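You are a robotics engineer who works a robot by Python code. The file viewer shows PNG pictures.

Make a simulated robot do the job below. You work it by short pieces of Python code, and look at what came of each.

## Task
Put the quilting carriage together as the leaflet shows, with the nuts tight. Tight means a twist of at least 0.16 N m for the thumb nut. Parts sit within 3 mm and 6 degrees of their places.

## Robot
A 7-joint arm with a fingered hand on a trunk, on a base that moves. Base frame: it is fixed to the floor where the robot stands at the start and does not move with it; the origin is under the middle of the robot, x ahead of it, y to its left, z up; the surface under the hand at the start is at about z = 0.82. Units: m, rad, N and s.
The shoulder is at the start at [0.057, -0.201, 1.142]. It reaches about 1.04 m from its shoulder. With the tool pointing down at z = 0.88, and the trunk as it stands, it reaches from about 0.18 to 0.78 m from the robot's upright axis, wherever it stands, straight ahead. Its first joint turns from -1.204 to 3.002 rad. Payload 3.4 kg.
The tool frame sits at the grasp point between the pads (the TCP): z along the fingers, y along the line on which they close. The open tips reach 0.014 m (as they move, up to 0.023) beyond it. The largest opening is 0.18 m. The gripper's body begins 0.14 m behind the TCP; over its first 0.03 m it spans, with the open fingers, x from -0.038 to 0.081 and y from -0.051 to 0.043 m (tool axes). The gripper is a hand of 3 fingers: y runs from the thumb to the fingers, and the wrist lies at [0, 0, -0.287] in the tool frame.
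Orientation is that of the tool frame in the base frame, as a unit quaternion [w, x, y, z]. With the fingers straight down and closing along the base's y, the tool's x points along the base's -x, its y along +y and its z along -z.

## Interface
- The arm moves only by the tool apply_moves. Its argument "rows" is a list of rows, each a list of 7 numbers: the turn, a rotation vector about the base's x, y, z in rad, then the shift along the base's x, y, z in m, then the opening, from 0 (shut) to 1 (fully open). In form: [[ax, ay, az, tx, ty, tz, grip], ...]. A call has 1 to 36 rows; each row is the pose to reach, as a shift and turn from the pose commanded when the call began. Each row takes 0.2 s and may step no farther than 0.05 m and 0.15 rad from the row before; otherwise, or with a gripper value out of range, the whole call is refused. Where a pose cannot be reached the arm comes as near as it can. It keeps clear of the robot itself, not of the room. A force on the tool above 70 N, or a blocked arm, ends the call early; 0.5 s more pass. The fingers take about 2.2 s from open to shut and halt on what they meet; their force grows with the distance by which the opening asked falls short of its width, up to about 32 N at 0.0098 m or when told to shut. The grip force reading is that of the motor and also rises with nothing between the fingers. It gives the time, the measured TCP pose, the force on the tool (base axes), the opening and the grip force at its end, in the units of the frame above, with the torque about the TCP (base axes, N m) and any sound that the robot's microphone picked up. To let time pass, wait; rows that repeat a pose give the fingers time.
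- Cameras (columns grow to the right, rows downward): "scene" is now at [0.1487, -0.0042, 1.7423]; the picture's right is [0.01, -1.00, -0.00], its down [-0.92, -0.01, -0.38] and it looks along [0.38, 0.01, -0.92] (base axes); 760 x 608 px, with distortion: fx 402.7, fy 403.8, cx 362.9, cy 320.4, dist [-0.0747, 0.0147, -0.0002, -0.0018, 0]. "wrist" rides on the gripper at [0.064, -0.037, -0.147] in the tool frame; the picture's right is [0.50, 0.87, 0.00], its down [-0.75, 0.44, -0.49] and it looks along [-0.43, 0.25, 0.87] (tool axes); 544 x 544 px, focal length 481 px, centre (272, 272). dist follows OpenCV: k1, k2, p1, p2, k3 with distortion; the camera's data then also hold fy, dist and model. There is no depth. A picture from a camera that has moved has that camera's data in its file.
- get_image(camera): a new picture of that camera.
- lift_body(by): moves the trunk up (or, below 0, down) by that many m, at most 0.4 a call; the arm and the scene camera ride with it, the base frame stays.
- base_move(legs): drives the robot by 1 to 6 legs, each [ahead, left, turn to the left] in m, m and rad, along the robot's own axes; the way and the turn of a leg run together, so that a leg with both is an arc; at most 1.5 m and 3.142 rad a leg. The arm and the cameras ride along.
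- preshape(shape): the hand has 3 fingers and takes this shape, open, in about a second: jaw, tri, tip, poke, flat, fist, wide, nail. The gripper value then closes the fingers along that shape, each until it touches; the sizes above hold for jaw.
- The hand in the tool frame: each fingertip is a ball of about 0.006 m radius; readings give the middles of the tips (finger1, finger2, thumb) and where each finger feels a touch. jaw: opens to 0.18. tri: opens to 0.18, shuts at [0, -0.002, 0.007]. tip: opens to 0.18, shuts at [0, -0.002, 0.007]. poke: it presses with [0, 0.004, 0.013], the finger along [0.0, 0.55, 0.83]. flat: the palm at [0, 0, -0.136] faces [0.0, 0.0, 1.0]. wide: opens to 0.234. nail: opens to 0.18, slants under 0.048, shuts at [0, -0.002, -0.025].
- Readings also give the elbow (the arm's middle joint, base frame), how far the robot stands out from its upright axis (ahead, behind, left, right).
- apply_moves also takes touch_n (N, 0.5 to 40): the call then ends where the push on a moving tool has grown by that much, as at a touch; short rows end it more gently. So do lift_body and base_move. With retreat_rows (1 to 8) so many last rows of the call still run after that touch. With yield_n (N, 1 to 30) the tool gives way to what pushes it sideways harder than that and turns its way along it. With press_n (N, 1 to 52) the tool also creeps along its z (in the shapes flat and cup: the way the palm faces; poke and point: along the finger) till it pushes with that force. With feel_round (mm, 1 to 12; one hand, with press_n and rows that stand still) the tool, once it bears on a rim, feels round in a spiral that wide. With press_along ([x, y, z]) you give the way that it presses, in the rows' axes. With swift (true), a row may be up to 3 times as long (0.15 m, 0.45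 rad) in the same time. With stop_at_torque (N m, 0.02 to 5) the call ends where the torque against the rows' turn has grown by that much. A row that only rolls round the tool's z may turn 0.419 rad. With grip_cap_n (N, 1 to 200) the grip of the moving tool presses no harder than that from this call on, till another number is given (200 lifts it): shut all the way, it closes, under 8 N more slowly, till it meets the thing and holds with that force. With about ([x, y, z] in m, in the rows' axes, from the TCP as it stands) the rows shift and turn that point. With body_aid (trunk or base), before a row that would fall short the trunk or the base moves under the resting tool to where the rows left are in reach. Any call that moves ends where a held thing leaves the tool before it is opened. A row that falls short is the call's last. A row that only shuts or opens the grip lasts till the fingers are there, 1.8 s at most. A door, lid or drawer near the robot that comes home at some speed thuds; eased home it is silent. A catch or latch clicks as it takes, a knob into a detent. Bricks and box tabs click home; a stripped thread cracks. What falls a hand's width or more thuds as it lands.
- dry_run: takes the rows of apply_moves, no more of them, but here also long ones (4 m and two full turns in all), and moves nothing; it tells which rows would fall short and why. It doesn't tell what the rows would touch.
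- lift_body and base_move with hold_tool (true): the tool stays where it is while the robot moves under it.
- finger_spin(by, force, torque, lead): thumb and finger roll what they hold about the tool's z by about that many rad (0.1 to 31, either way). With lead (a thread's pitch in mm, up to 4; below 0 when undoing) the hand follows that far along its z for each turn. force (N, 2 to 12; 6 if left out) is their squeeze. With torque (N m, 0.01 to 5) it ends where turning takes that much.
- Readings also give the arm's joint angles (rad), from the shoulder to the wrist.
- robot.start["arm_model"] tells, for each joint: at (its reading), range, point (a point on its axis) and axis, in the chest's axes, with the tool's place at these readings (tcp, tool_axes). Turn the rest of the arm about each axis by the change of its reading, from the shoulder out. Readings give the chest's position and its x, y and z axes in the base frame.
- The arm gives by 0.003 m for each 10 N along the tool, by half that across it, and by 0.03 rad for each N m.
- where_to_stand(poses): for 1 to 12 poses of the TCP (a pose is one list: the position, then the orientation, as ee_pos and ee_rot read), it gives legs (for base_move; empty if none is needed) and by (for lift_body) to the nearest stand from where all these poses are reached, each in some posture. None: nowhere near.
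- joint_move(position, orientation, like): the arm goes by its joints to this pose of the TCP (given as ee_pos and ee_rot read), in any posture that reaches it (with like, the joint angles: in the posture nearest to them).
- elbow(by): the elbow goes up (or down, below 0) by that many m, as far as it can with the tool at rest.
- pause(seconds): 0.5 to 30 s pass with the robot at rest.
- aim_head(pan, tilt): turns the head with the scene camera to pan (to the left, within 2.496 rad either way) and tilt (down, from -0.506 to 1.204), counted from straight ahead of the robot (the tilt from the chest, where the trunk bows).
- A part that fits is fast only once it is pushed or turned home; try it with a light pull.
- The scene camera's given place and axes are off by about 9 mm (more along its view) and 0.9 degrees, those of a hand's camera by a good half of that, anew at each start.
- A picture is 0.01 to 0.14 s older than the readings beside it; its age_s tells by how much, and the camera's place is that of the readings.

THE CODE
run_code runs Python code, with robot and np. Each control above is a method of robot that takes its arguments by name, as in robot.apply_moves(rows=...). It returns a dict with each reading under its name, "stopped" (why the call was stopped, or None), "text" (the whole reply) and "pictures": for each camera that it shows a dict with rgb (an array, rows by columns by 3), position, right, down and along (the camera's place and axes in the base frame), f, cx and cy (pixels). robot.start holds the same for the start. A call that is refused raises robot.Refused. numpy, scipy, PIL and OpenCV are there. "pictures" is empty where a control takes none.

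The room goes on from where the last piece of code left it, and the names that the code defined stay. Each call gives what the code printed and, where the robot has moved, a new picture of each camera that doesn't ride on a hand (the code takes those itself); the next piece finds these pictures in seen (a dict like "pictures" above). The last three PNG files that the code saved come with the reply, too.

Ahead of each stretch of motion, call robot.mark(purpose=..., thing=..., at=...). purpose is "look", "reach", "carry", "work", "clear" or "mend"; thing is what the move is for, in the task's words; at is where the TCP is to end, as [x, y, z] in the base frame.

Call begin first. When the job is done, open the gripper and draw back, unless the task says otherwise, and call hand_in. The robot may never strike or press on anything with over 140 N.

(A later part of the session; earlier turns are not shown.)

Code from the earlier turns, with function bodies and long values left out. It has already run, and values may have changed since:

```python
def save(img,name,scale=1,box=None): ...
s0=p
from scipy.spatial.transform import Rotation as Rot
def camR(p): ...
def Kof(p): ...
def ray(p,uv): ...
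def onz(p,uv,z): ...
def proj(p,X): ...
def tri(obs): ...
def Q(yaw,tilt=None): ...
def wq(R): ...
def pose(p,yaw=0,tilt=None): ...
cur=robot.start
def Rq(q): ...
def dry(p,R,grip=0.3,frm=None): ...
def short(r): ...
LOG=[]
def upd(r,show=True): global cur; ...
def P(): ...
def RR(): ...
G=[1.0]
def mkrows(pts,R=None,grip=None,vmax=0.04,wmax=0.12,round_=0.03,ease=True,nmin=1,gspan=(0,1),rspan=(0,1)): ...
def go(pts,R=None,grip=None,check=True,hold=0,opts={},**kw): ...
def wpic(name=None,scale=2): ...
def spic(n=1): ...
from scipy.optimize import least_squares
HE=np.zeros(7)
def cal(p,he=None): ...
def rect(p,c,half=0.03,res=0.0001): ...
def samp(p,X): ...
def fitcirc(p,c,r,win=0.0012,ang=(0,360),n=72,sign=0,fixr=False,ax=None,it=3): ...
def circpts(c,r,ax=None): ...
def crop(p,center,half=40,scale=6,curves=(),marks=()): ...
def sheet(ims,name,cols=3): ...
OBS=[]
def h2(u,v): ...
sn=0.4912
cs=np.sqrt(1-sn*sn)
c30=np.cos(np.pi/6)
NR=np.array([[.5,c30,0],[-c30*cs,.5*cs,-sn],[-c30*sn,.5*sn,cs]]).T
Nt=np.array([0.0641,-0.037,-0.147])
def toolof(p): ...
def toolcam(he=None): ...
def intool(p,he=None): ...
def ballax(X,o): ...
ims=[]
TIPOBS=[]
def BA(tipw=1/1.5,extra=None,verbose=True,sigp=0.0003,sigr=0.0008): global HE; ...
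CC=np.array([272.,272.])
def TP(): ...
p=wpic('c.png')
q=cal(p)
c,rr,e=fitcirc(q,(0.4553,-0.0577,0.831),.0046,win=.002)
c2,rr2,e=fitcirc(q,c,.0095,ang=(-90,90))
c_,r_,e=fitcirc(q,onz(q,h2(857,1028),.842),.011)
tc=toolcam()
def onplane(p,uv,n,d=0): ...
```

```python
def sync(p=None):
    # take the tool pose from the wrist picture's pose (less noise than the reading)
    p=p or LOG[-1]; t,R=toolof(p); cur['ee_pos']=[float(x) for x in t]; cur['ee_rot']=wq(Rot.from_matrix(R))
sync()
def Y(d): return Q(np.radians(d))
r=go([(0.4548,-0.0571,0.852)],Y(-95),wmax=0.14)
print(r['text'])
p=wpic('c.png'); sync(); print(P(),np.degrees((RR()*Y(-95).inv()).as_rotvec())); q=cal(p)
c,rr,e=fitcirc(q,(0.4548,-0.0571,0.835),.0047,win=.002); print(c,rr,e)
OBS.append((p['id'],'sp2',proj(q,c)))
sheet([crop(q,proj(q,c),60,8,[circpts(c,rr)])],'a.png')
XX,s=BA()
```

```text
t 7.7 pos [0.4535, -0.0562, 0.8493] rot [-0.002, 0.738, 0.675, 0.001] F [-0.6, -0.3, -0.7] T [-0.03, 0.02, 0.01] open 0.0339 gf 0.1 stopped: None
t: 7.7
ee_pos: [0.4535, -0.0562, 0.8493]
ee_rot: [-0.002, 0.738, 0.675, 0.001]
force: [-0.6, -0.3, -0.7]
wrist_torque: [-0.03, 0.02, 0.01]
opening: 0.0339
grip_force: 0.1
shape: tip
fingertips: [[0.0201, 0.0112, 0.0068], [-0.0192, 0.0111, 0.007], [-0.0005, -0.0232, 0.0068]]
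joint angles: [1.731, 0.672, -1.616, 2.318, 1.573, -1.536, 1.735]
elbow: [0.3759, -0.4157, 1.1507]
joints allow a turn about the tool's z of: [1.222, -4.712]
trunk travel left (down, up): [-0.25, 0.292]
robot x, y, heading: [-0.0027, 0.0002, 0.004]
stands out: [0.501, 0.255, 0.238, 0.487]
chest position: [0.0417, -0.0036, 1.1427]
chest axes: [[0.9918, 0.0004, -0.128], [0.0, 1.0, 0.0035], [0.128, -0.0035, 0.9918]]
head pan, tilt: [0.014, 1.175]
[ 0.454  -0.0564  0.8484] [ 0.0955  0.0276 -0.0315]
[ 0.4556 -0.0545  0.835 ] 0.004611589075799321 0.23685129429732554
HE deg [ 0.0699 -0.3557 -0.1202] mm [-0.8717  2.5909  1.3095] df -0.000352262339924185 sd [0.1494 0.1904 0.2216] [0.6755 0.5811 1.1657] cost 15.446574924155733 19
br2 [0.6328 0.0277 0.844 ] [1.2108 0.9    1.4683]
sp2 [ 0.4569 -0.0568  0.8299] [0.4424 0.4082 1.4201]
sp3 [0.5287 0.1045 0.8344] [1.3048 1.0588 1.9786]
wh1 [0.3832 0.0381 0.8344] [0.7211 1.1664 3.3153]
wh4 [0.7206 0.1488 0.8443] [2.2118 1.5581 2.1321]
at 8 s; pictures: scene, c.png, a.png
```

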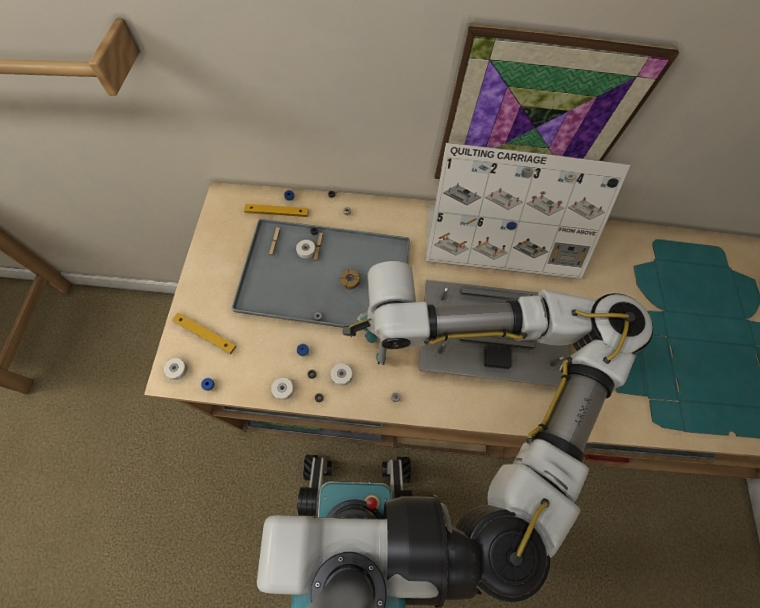

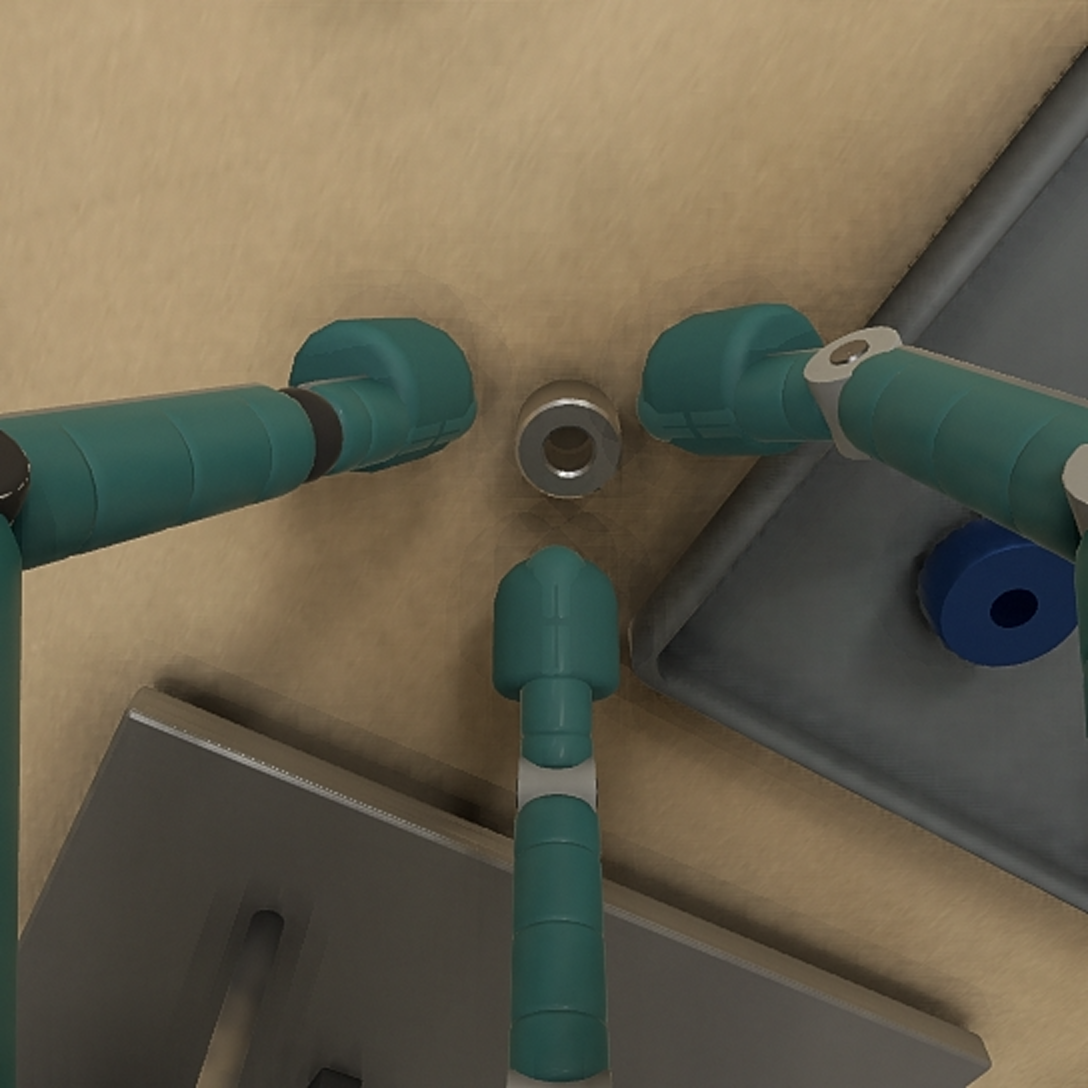

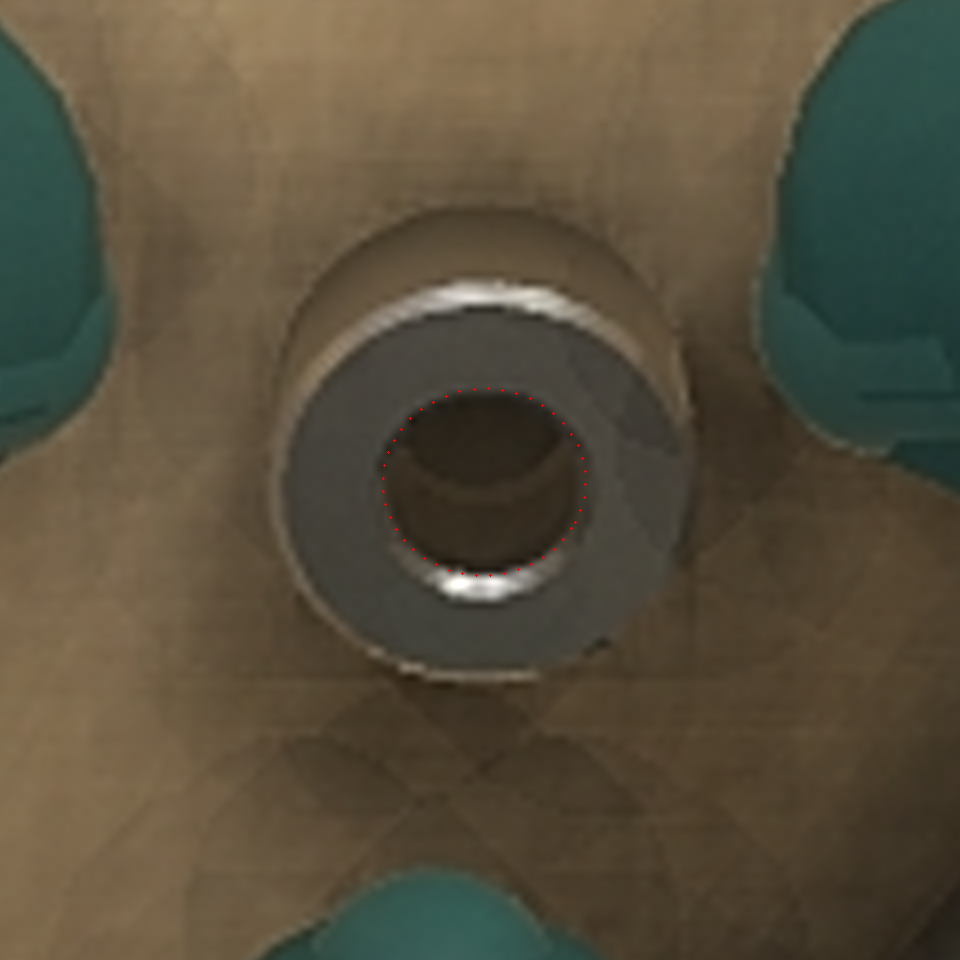

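```python
r=go([(0.4569,-0.0568,0.841),(0.4569,-0.0568,0.828)],None,vmax=0.003,ease=False,round_=0.002,opts=dict(touch_n=2.0))
print(r['text'])
p=wpic('c.png'); sync(); print(P())
```

```text
t 9.7 pos [0.4568, -0.0569, 0.8341] rot [-0.002, 0.738, 0.675, 0.001] F [-1.0, 0.9, 0.6] T [0.02, 0.02, -0.01] open 0.035 gf 0.2 stopped: stopped in row 7: the force on the tool changed by as much as was asked; the commanded pose now lies on the row's line, as far along as the tool got
t: 9.7
ee_pos: [0.4568, -0.0569, 0.8341]
ee_rot: [-0.002, 0.738, 0.675, 0.001]
force: [-1.0, 0.9, 0.6]
wrist_torque: [0.02, 0.02, -0.01]
opening: 0.035
grip_force: 0.2
shape: tip
fingertips: [[0.0201, 0.0118, 0.0068], [-0.0211, 0.012, 0.0069], [-0.0005, -0.0232, 0.0068]]
joint angles: [1.703, 0.668, -1.634, 2.309, 1.534, -1.524, 1.728]
elbow: [0.3817, -0.4201, 1.1414]
joints allow a turn about the tool's z of: [1.222, -4.712]
trunk travel left (down, up): [-0.249, 0.293]
robot x, y, heading: [-0.0027, 0.0002, 0.004]
stands out: [0.504, 0.255, 0.238, 0.487]
chest position: [0.0411, -0.0041, 1.1415]
chest axes: [[0.9918, 0.0005, -0.128], [0.0, 1.0, 0.0035], [0.128, -0.0035, 0.9918]]
head pan, tilt: [0.014, 1.175]
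stopped in row 7: the force on the tool changed by as much as was asked; the commanded pose now lies on the row's line, as far along as the tool got
[ 0.4578 -0.0563  0.8352]
at 10 s; pictures: scene, c.png
```

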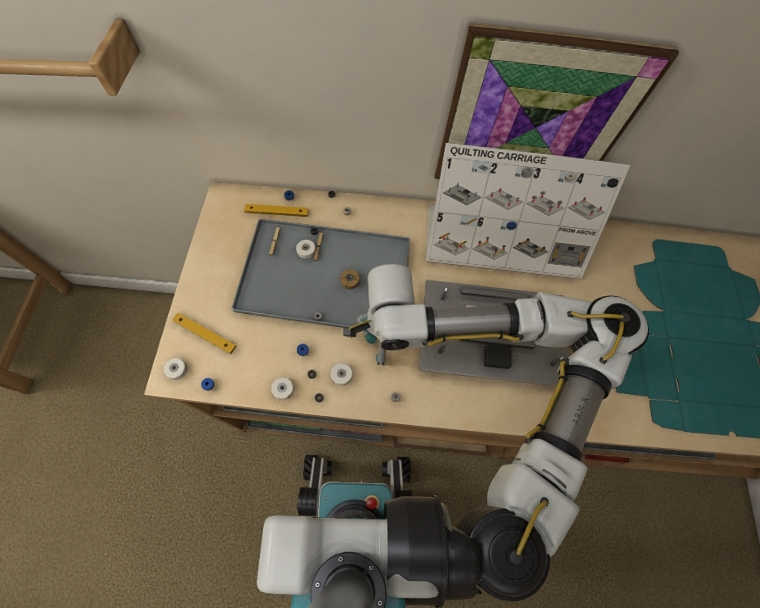

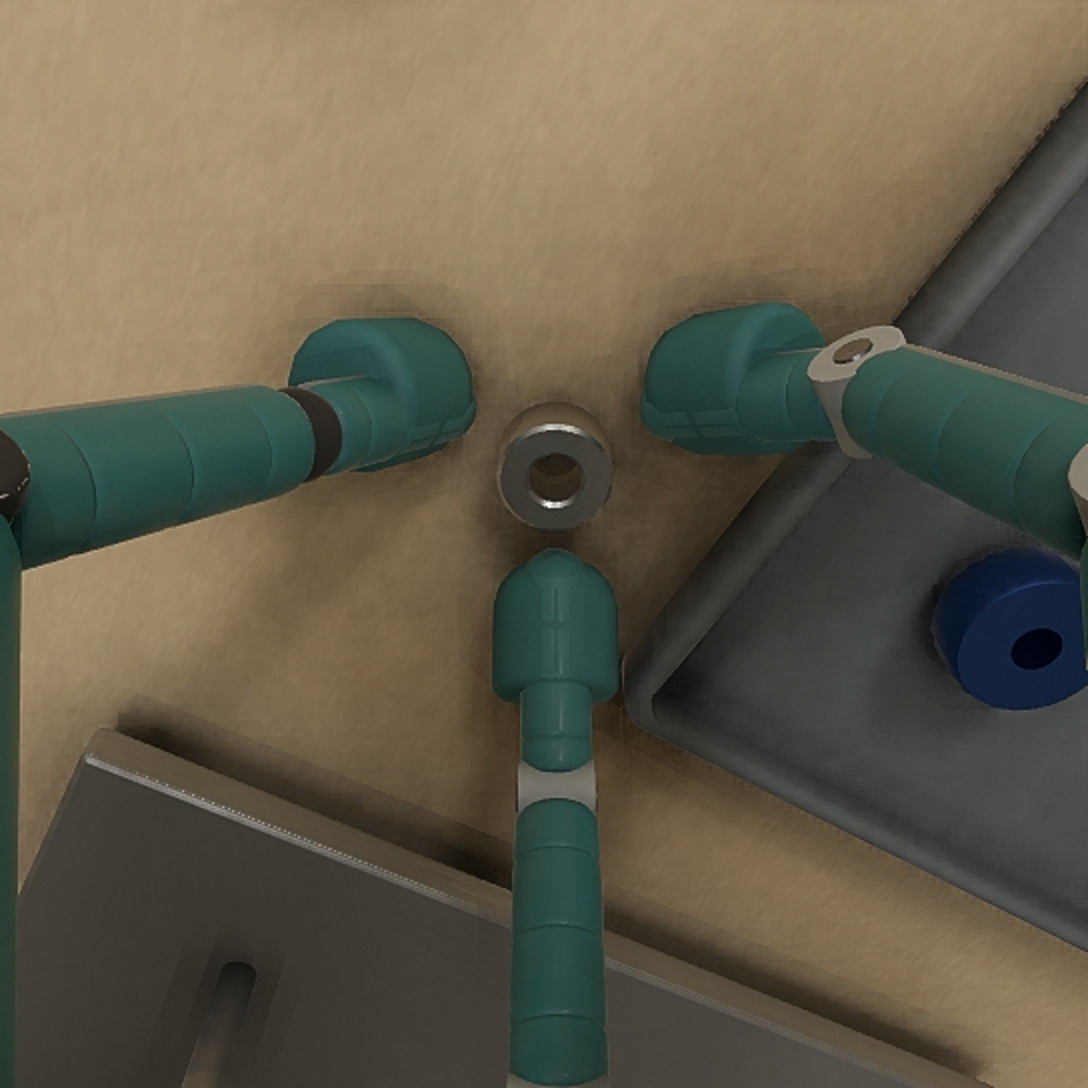

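```python
def close(cap=15,dz=0.0005,show=True):
    r=robot.apply_moves(rows=[[0,0,0,0,0,dz,G[0]*0.9],[0,0,0,0,0,dz,0.0]],grip_cap_n=cap); G[0]=0.0
    upd(r)
    for k in r:
        if 'touch' in k or 'feel' in k or 'sound' in k: print(k,r[k])
    print('tips',r['fingertips']); return r
r=close(15); print(r['text'])
p=wpic('c.png'); print(toolof(p)[0])
```

```text
t 10.9 pos [0.4551, -0.0575, 0.834] rot [-0.002, 0.738, 0.675, 0.0] F [-0.9, -1.2, 0.8] T [0.01, 0.01, -0.02] open 0.026 gf 14.6 stopped: None
touch [[0.009, 0.0048, 0.0049], [-0.0074, 0.0046, 0.0052], [-0.0009, -0.011, 0.0047]]
tips [[0.012, 0.0071, 0.0051], [-0.0115, 0.0068, 0.0042], [0.0009, -0.0145, 0.0053]]
t: 10.9
ee_pos: [0.4551, -0.0575, 0.834]
ee_rot: [-0.002, 0.738, 0.675, 0.0]
force: [-0.9, -1.2, 0.8]
wrist_torque: [0.01, 0.01, -0.02]
opening: 0.026
grip_force: 14.6
shape: tip
fingertips: [[0.012, 0.0071, 0.0051], [-0.0115, 0.0068, 0.0042], [0.0009, -0.0145, 0.0053]]
touch: [[0.009, 0.0048, 0.0049], [-0.0074, 0.0046, 0.0052], [-0.0009, -0.011, 0.0047]]
joint angles: [1.703, 0.67, -1.634, 2.313, 1.534, -1.524, 1.73]
elbow: [0.3817, -0.4201, 1.1414]
joints allow a turn about the tool's z of: [1.222, -4.712]
trunk travel left (down, up): [-0.249, 0.293]
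robot x, y, heading: [-0.0027, 0.0002, 0.004]
stands out: [0.501, 0.255, 0.238, 0.487]
chest position: [0.0413, -0.0041, 1.1416]
chest axes: [[0.9918, 0.0005, -0.128], [0.0, 1.0, 0.0035], [0.128, -0.0035, 0.9918]]
head pan, tilt: [0.014, 1.175]
[ 0.4554 -0.0566  0.8352]
at 11 s; pictures: scene, c.png
```

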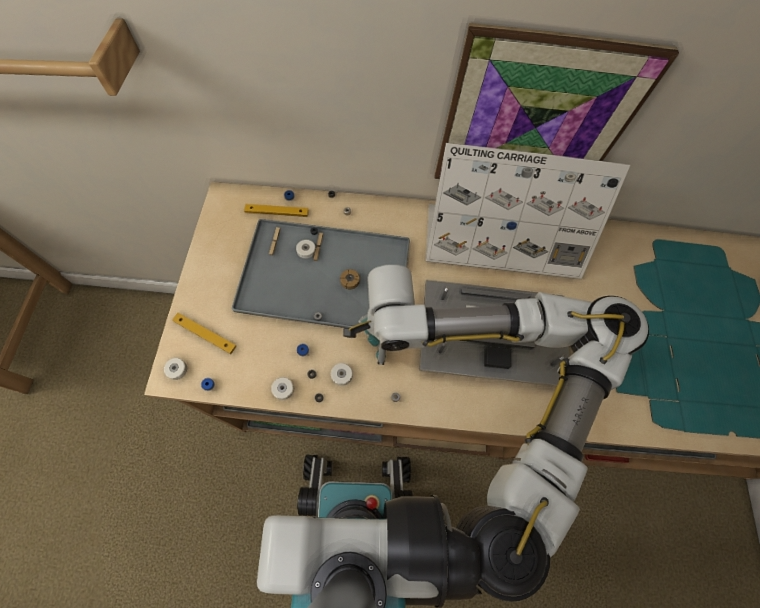

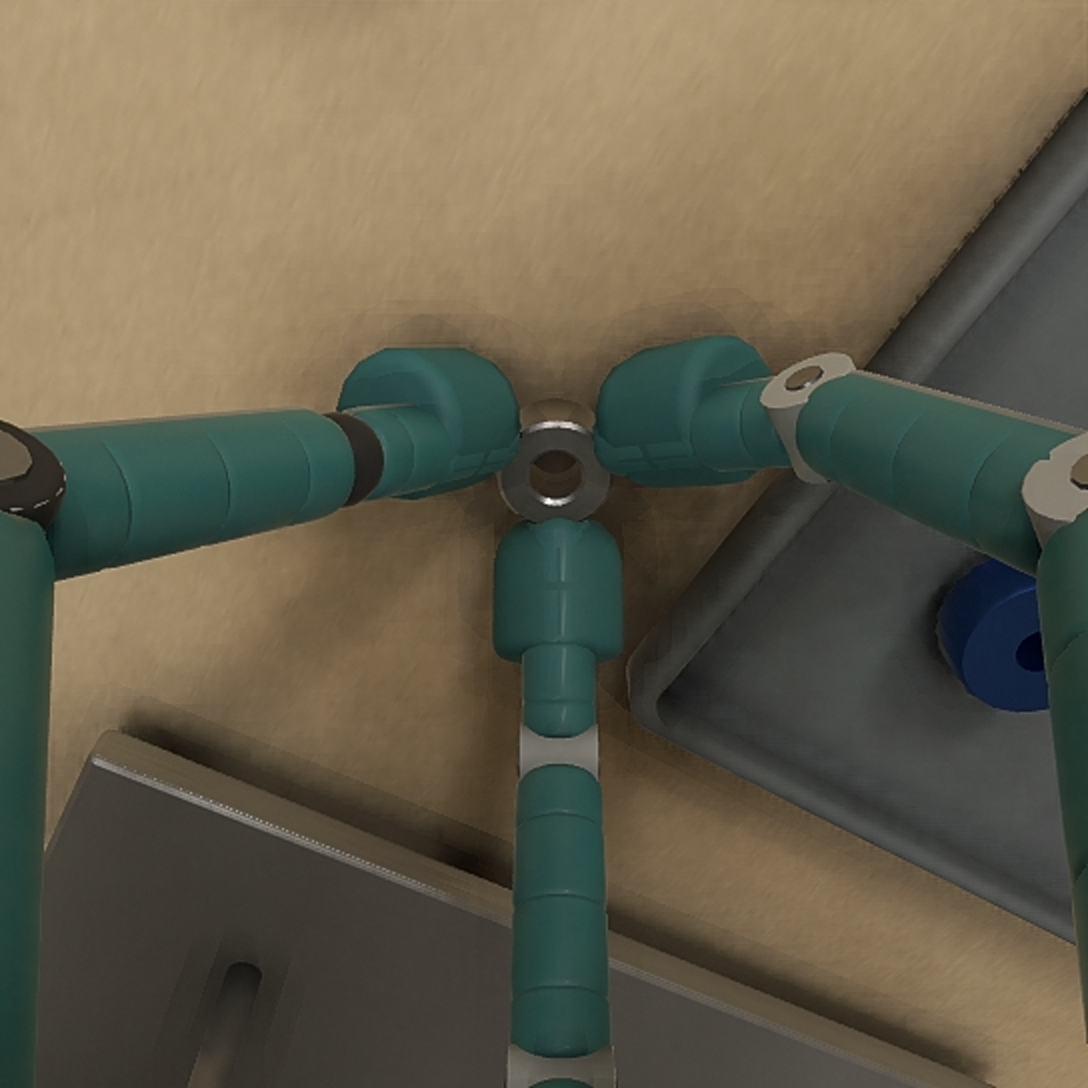

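```python
for pid,uv in [(1,(122,80)),(2,(8,97)),(3,(133,714)),(4,(89,757)),(5,(95,760))]: print(pid,onz(cal(LOG[pid]),h2(*uv),0.831))
print(tri([(cal(LOG[i]),h2(*uv)) for i,uv in [(1,(122,80)),(2,(8,97)),(3,(133,714)),(4,(89,757))]]))
print('B base',onz(cal(LOG[3]),h2(266,926),0.831),onz(cal(LOG[4]),h2(238,978),0.831),'A base',onz(cal(LOG[1]),h2(52,722),0.831))
# stud heights from the scene picture
for b,t in [((243,550),(262,505)),((258,232),(279,172))]:
    f=lambda u:(400+(u[0]+.5)/6-.5,260+(u[1]+.5)/6-.5)
    B=onz(s0,f(b),.831); 
    for h in (.04,.05,.06,.07): print(B,h,proj(s0,B+[0,0,h])-f(t))
tc=intool(LOG[5]); c,rr,e=fitcirc(tc,(0,0,0.0015),.0047,win=.002); print(c,rr,e)
c,rr,e=fitcirc(intool(LOG[4]),(0,0,0.0015),.0047,win=.002); print(c,rr,e)
```

```text
1 [ 0.3977 -0.1504  0.831 ]
2 [ 0.3997 -0.151   0.831 ]
3 [ 0.3976 -0.1531  0.831 ]
4 [ 0.3979 -0.1554  0.831 ]
5 [ 0.3967 -0.1559  0.831 ]
[ 0.3986 -0.1481  0.8369]
B base [ 0.4439 -0.2066  0.831 ] [ 0.4455 -0.2105  0.831 ] A base [ 0.5891 -0.2148  0.831 ]
[ 0.4492 -0.181   0.831 ] 0.04 [-0.1215  2.0352]
[ 0.4492 -0.181   0.831 ] 0.05 [0.6778 0.5997]
[ 0.4492 -0.181   0.831 ] 0.06 [ 1.4933 -0.8653]
[ 0.4492 -0.181   0.831 ] 0.07 [ 2.3253 -2.3607]
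[ 0.5889 -0.1955  0.831 ] 0.04 [-0.556   2.8333]
[ 0.5889 -0.1955  0.831 ] 0.05 [0.2141 0.9568]
[ 0.5889 -0.1955  0.831 ] 0.06 [ 0.9985 -0.9554]
[ 0.5889 -0.1955  0.831 ] 0.07 [ 1.7978 -2.9044]
[ 0.001  -0.0007  0.0015] 0.004592223245598141 0.18897354953677575
[ 0.0005 -0.0005  0.0015] 0.0046186936164821675 0.24823473226866416
at 11 s; pictures: none, as the robot has not moved
```

```python
robot.mark(purpose='carry',thing='grey spacer',at=[0.445,-0.204,0.85])
p0=P()
r=go([p0+[0,0,0.05],(0.45,-0.11,0.945),(0.445,-0.204,0.945)],Y(-95),round_=0.05)
print(r['fingertips'],r.get('touch'))
p=wpic('c.png'); print(toolof(p)[0])
```

```text
t 13.1 pos [0.4441, -0.203, 0.9442] rot [0.0, 0.738, 0.675, 0.001] F [0.6, 0.3, 0.1] T [-0.01, 0.0, 0.01] open 0.0257 gf 15.1 stopped: None
[[0.012, 0.0071, 0.0051], [-0.011, 0.006, 0.0054], [0.0009, -0.0145, 0.0053]] [[0.0096, 0.0042, 0.0045], [-0.008, 0.0049, 0.0055], [0.0006, -0.0118, 0.0057]]
[ 0.4454 -0.2027  0.9442]
at 13 s; pictures: scene, c.png
```

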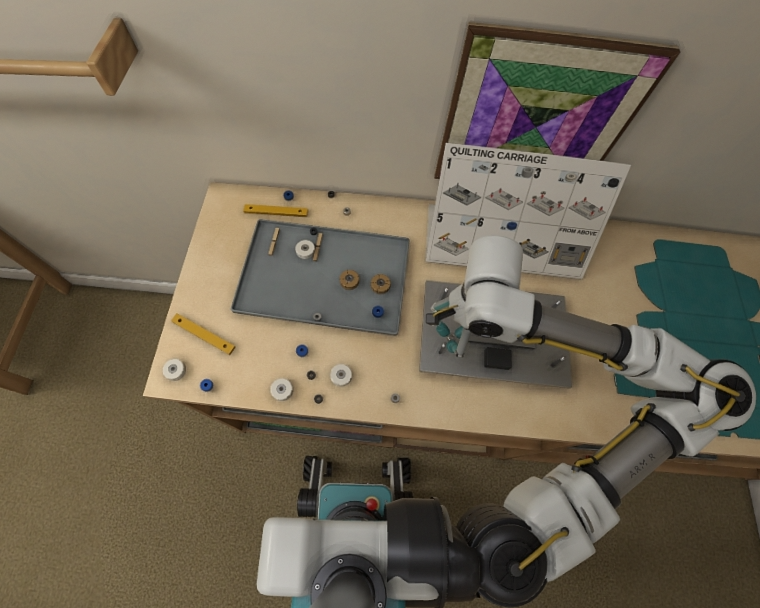

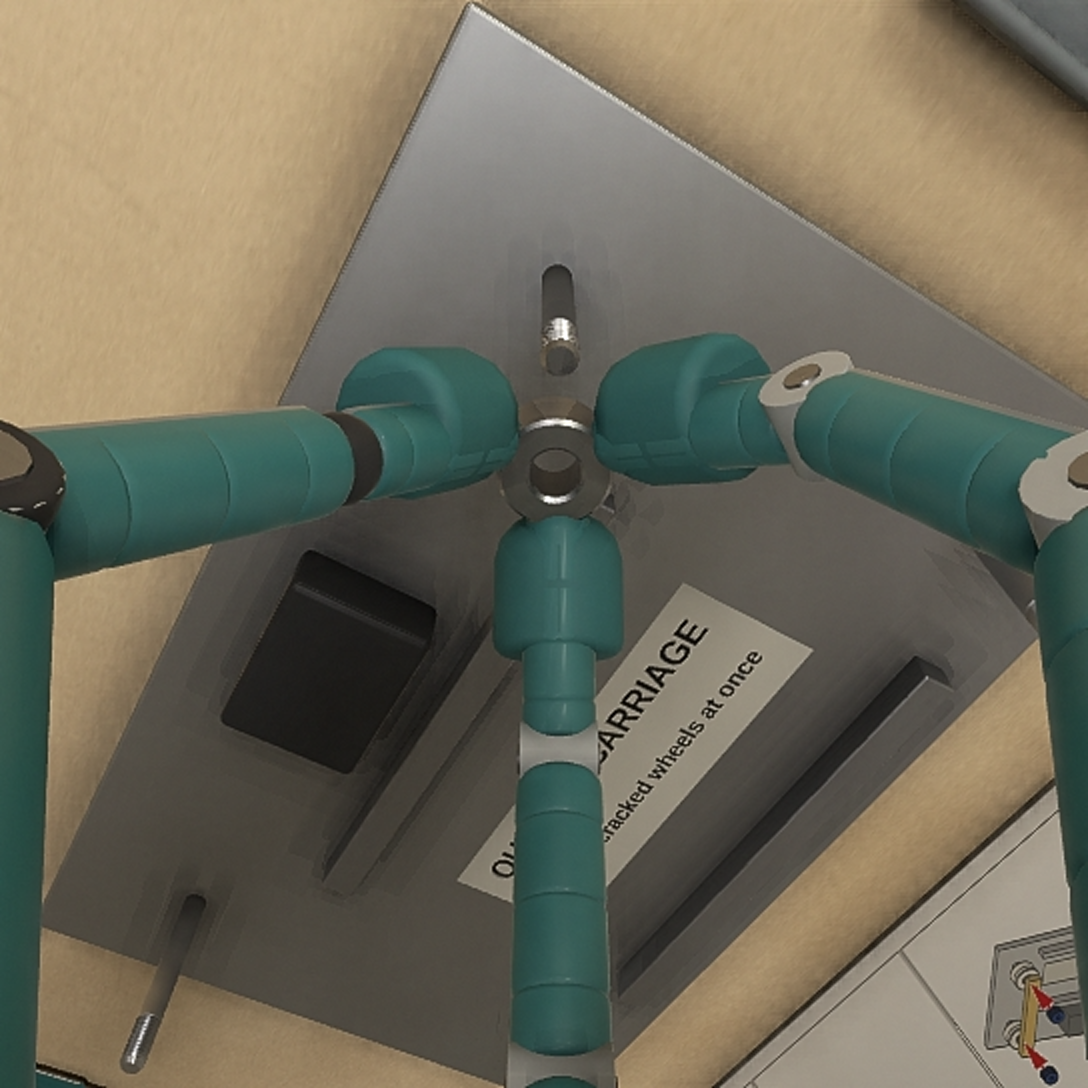

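```python
p=LOG[6]; q=cal(p)
sheet([crop(p,h2(558,320),40,12),crop(p,h2(165,980),55,8)],'a.png',2)
sheet([crop(LOG[6],h2(475,30),30,8),crop(LOG[3],h2(133,714),30,8),crop(LOG[4],h2(89,757),30,8),crop(LOG[1],h2(122,80),30,8),crop(LOG[3],h2(266,926),30,8),crop(LOG[4],h2(238,978),30,8)],'b.png',3)
save(p['rgb'],'d.png',10,(450,380,544,544))
```

```text
at 13 s; pictures: a.png, b.png, d.png
```

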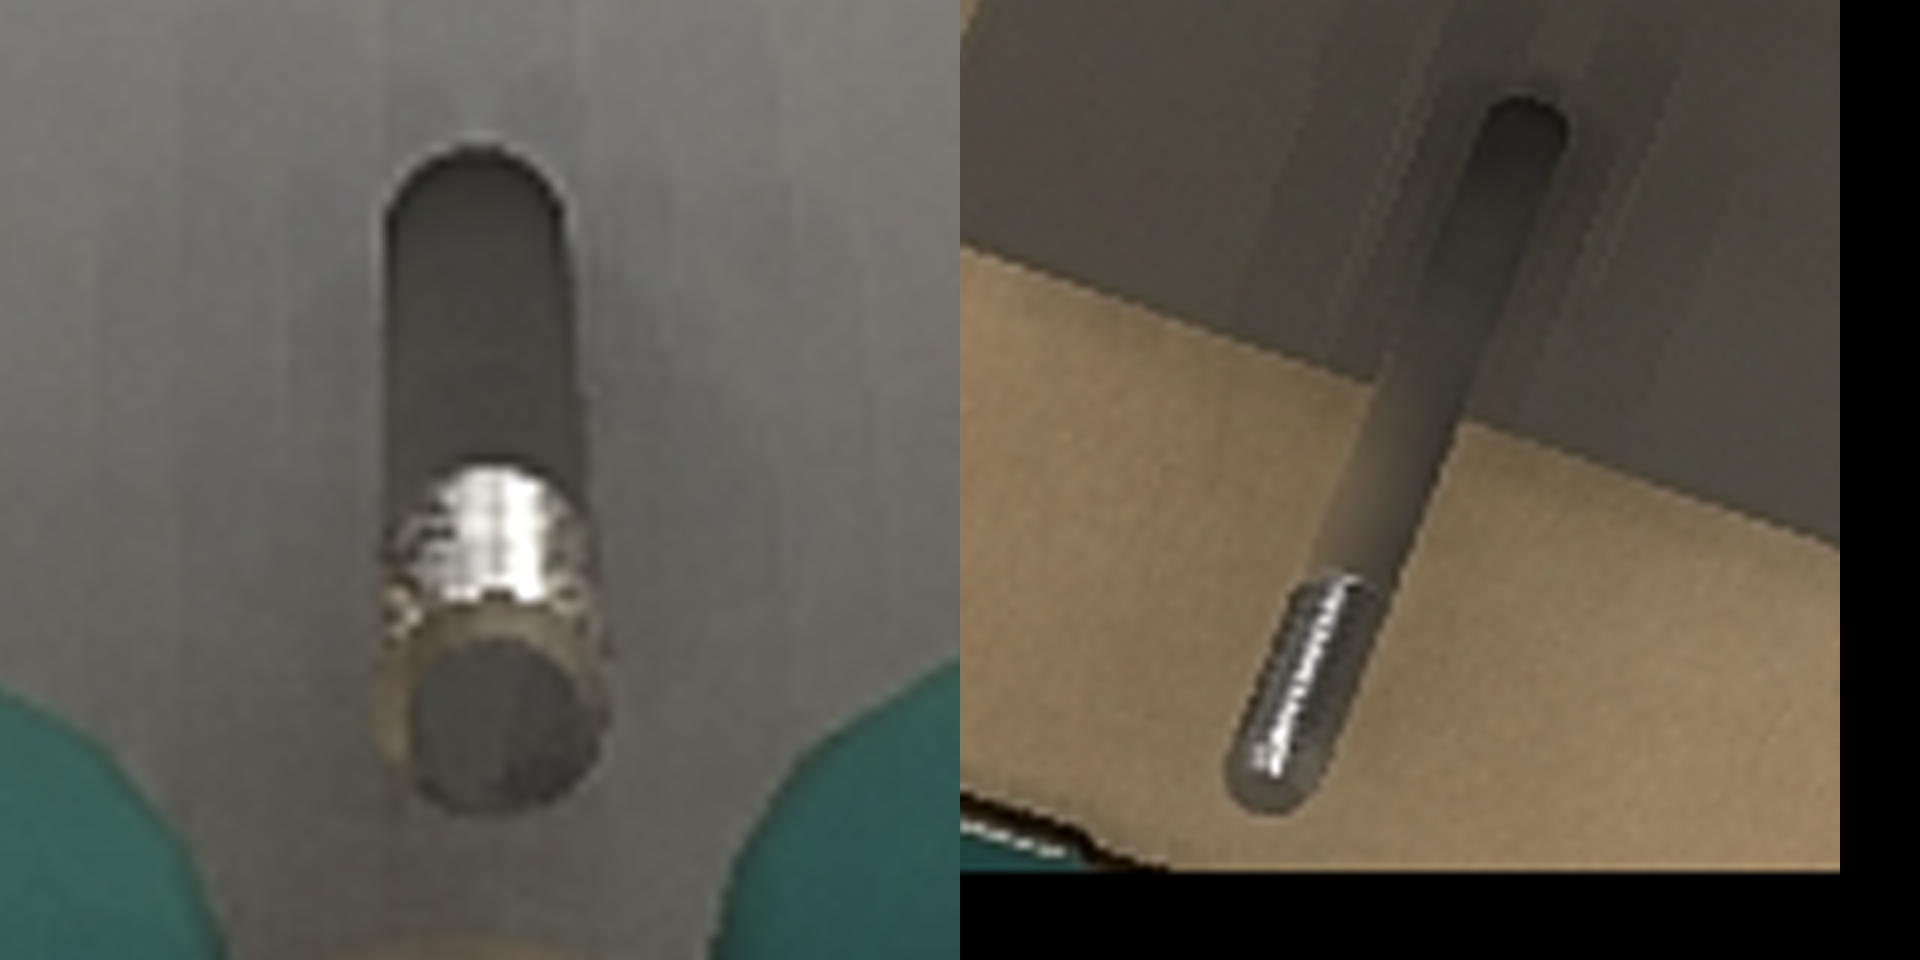

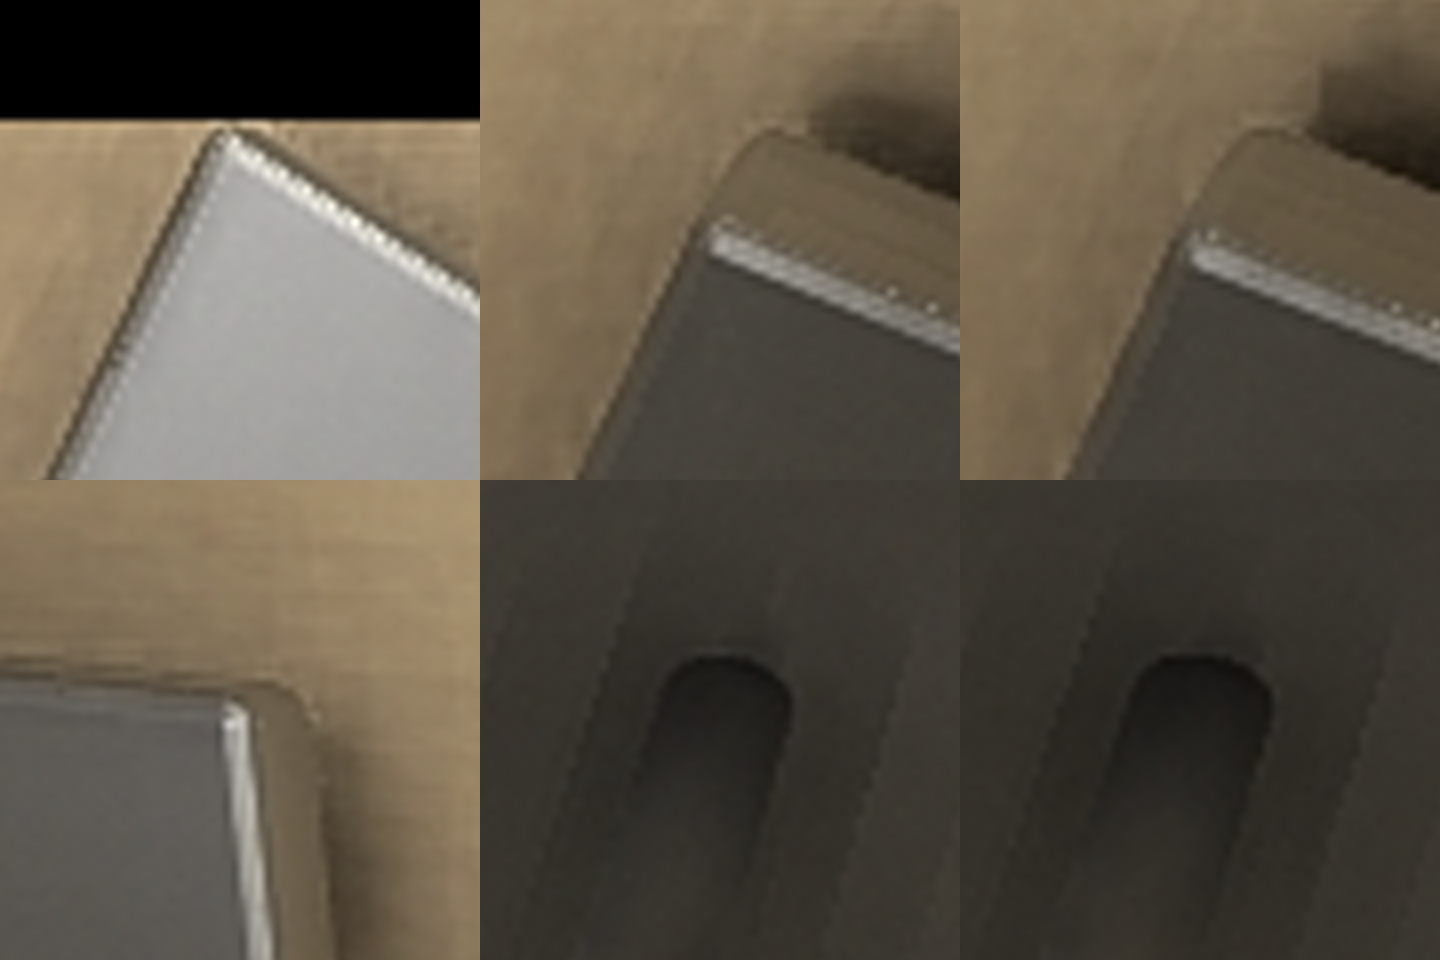

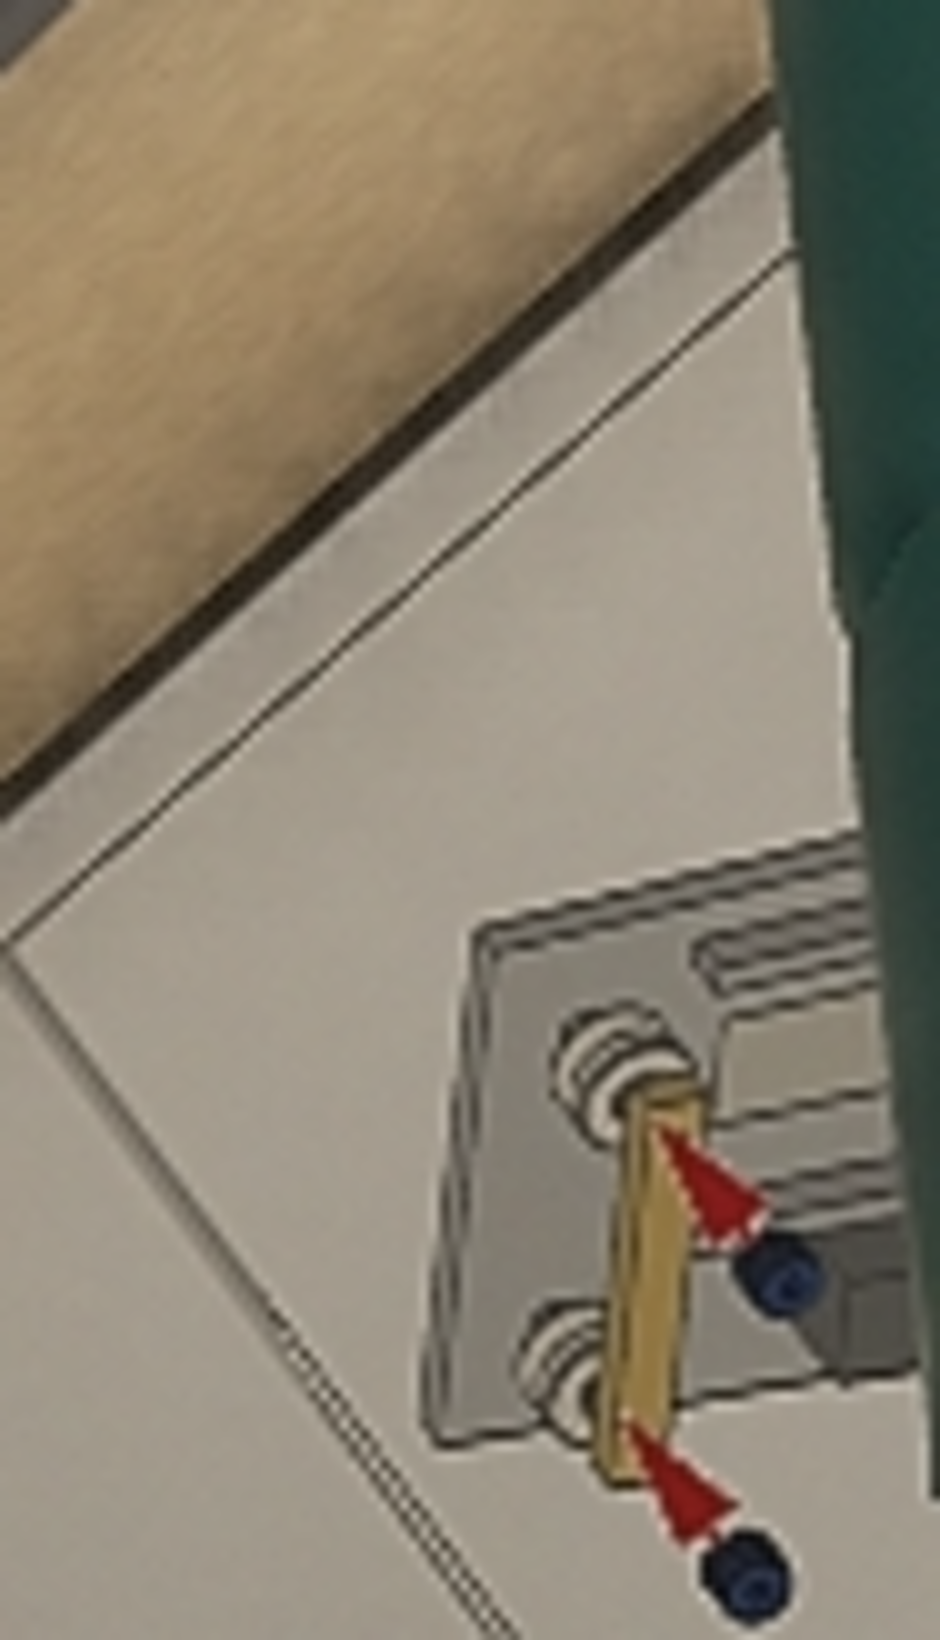

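```python
def azi(q,c): d=q['position']-np.array(c); return np.degrees(np.arctan2(d[1],d[0]))
def fitbase(q,c,r=.004,win=.0015):
    a=azi(q,c); return fitcirc(q,c,r,win=win,ang=(a-85,a+85),n=36,sign=1,fixr=True)
def cr(center,half,scale,x,y,ox=0,oy=0): return (round(center[0])-half+(x-ox+.5)/scale-.5, round(center[1])-half+(y-oy+.5)/scale-.5)
ims=[]
for pid,nm,uv in [(3,'Bb',h2(266,926)),(4,'Bb',h2(238,978)),(5,'Bb',h2(243,978)),(6,'Bb',h2(557,279)),(6,'Db',h2(195,904)),(1,'Ab',h2(52,722))]:
    q=cal(LOG[pid]); c,r,e=fitbase(q,onz(q,uv,.836)); print(pid,nm,c,e); OBS.append((pid,nm,proj(q,c))); ims.append(crop(q,proj(q,c),20,10,[circpts(c,r)]))
sheet(ims,'a.png')
OBS.append((6,'cor',cr(h2(475,30),30,8,233,147))); OBS.append((3,'cor',cr(h2(133,714),30,8,712,252,480))); OBS.append((4,'cor',cr(h2(89,757),30,8,1194,262,960))); OBS.append((1,'cor',cr(h2(122,80),30,8,226,713,0,480)))
q=cal(LOG[4]); c,rr,e=fitcirc(q,(0.4569,-0.0568,0.832),.0047,win=.002); OBS.append((4,'sp2',proj(q,c)))
for pid,uv in [(0,h2(380,363)),(3,h2(1014,607)),(4,h2(1037,649))]:
    q=cal(LOG[pid]); c,rr,e=fitcirc(q,onz(q,uv,.838),.004,win=.002); print(c,rr,e); OBS.append((pid,'nu2',proj(q,c)))
XX,s=BA(sigp=0.0006,sigr=0.0015)
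q=cal(LOG[6]); B=onz(q,[o[2] for o in OBS if o[:2]==(6,'Bb')][0],XX['Bb'][2]); tipuv=cr(h2(558,320),40,12,497,726)
for h in (.05,.055,.06,.065): print(h,proj(q,B+[0,0,h])-tipuv)
D=onz(q,[o[2] for o in OBS if o[:2]==(6,'Db')][0],XX['Bb'][2]); tipuv2=cr(h2(165,980),55,8,1268,793,960)
for h in (.05,.055,.06,.065): print(h,proj(q,D+[0,0,h])-tipuv2)
print(B,D,np.linalg.norm(B-D))
```

```text
3 Bb [ 0.443  -0.1981  0.836 ] 0.03484658032541145
4 Bb [ 0.4444 -0.2012  0.836 ] 0.18472748944651135
5 Bb [ 0.4431 -0.2008  0.836 ] 0.07774197162520287
6 Bb [ 0.443  -0.1954  0.836 ] 0.04449175119237571
6 Db [ 0.4181 -0.4695  0.836 ] 0.08396162667419163
1 Ab [ 0.5838 -0.2109  0.836 ] 0.05527236473235032
[ 0.5466 -0.0458  0.838 ] 0.0043135143714770315 0.05264229995368125
[ 0.548  -0.0472  0.838 ] 0.004484615778268808 0.06379483126668124
[ 0.5508 -0.0479  0.838 ] 0.0045508847583525126 0.01970999861253163
HE deg [ 0.0792 -0.2211 -0.1129] mm [-1.4706  2.6455  1.5674] df 0.00024050177130105463 sd [0.1631 0.2227 0.1685] [0.7568 0.6188 1.044 ] cost 10.76069917974747 34
Bb [ 0.4428 -0.1947  0.8397] [0.5681 0.776  1.2238]
br2 [0.6326 0.0279 0.8443] [1.443  0.8667 1.7444]
cor [ 0.3986 -0.147   0.8393] [0.4791 0.6223 1.1448]
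nu2 [ 0.5448 -0.0462  0.8429] [0.9452 0.6462 1.4383]
sp2 [ 0.4567 -0.0567  0.8316] [0.5019 0.4721 1.2961]
sp3 [0.5285 0.1042 0.8351] [1.322  1.1415 2.2369]
wh1 [0.3835 0.038  0.8344] [0.6512 1.1897 3.5261]
wh4 [0.7195 0.1486 0.8452] [2.5709 1.5482 2.5244]
0.05 [ -0.7645 -11.3185]
0.055 [-0.632  -7.6945]
0.06 [-0.4937 -3.9106]
0.065 [-0.349   0.0439]
0.05 [  8.5358 -22.5814]
0.055 [  5.7946 -15.5681]
0.06 [ 2.9771 -8.3594]
0.065 [ 0.0798 -0.9469]
[ 0.4426 -0.1947  0.8397] [ 0.4184 -0.4641  0.8397] 0.2704893127985178
at 13 s; pictures: a.png
```

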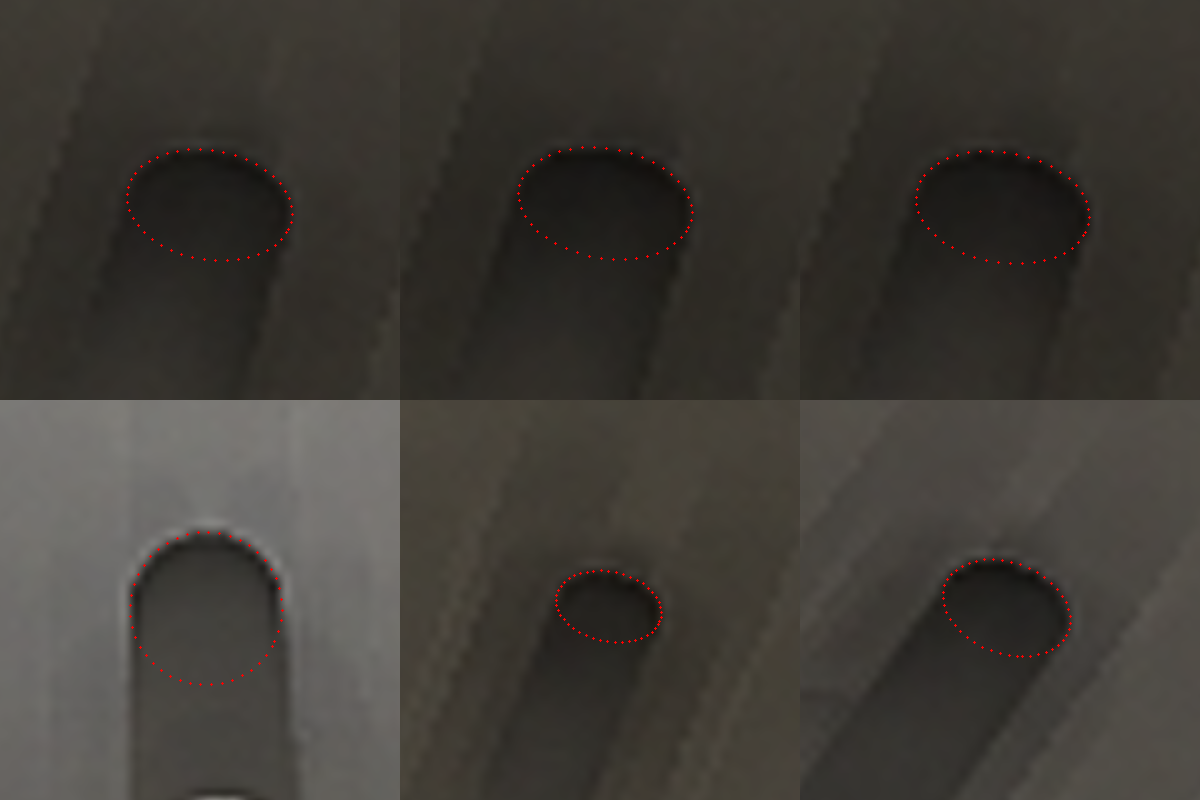

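```python
ZP=0.8397; ZT=0.821; HS=0.065
ST={'B':np.array([0.4427,-0.1947]),'D':np.array([0.4184,-0.4641])}
u=(ST['D']-ST['B']); u/=np.linalg.norm(u); nrm=np.array([-u[1],u[0]]); ST['A']=ST['B']+0.14*nrm; ST['C']=ST['D']+0.14*nrm; print(ST)
def held(p,z,r,win=.002,c0=(0,0),**kw):
    tc=intool(p); c,rr,e=fitcirc(tc,(c0[0],c0[1],z),r,win=win,**kw); return c,rr,e
hc,rr,e=held(LOG[6],0.0015,.0046); print(hc,rr,e)
def mean_pose(p=None):
    p=p or LOG[-1]; t,R=toolof(p); return (t+p['tp'])/2
def setcur(p=None):
    p=p or LOG[-1]; t,R=toolof(p); cur['ee_pos']=[float(x) for x in (t+p['tp'])/2]
    cur['ee_rot']=wq(Rot.from_matrix([R,p['tR']]).mean())
setcur()
tgt=np.r_[ST['B'],0.9235]-Y(-95).apply([hc[0],hc[1],0])
r=go([tgt],Y(-95),vmax=0.01)
p=wpic('c.png'); q=cal(p); t,R=toolof(p); print(t)
hc,rr,e=held(p,0.0015,.0046); c,r_,e=fitbase(q,np.r_[ST['B'],ZP]); part=t+R@(hc+[0,0,.012]); print('stud',c,e,'part',part,'err mm',(c-part)[:2]*1e3)
sheet([crop(q,proj(q,part),80,6,[circpts(c,r_),circpts(c+[0,0,HS],.004),circpts(t+R@hc,rr)])],'a.png')
```

```text
{'B': array([ 0.4427, -0.1947]), 'D': array([ 0.4184, -0.4641]), 'A': array([ 0.5821, -0.2073]), 'C': array([ 0.5578, -0.4767])}
[ 0.001  -0.001   0.0015] 0.004415669124090093 0.15171335399037333
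t 14.2 pos [0.4469, -0.1974, 0.9226] rot [0.001, 0.738, 0.675, 0.001] F [0.3, -0.3, -0.8] T [0.01, 0.03, -0.04] open 0.0248 gf 14.7 stopped: None
[ 0.4465 -0.1966  0.9226]
stud [ 0.4427 -0.1941  0.8397] 0.05470818789628536 part [ 0.445  -0.1956  0.9091] err mm [-2.3365  1.5185]
at 14 s; pictures: scene, c.png, a.png
```

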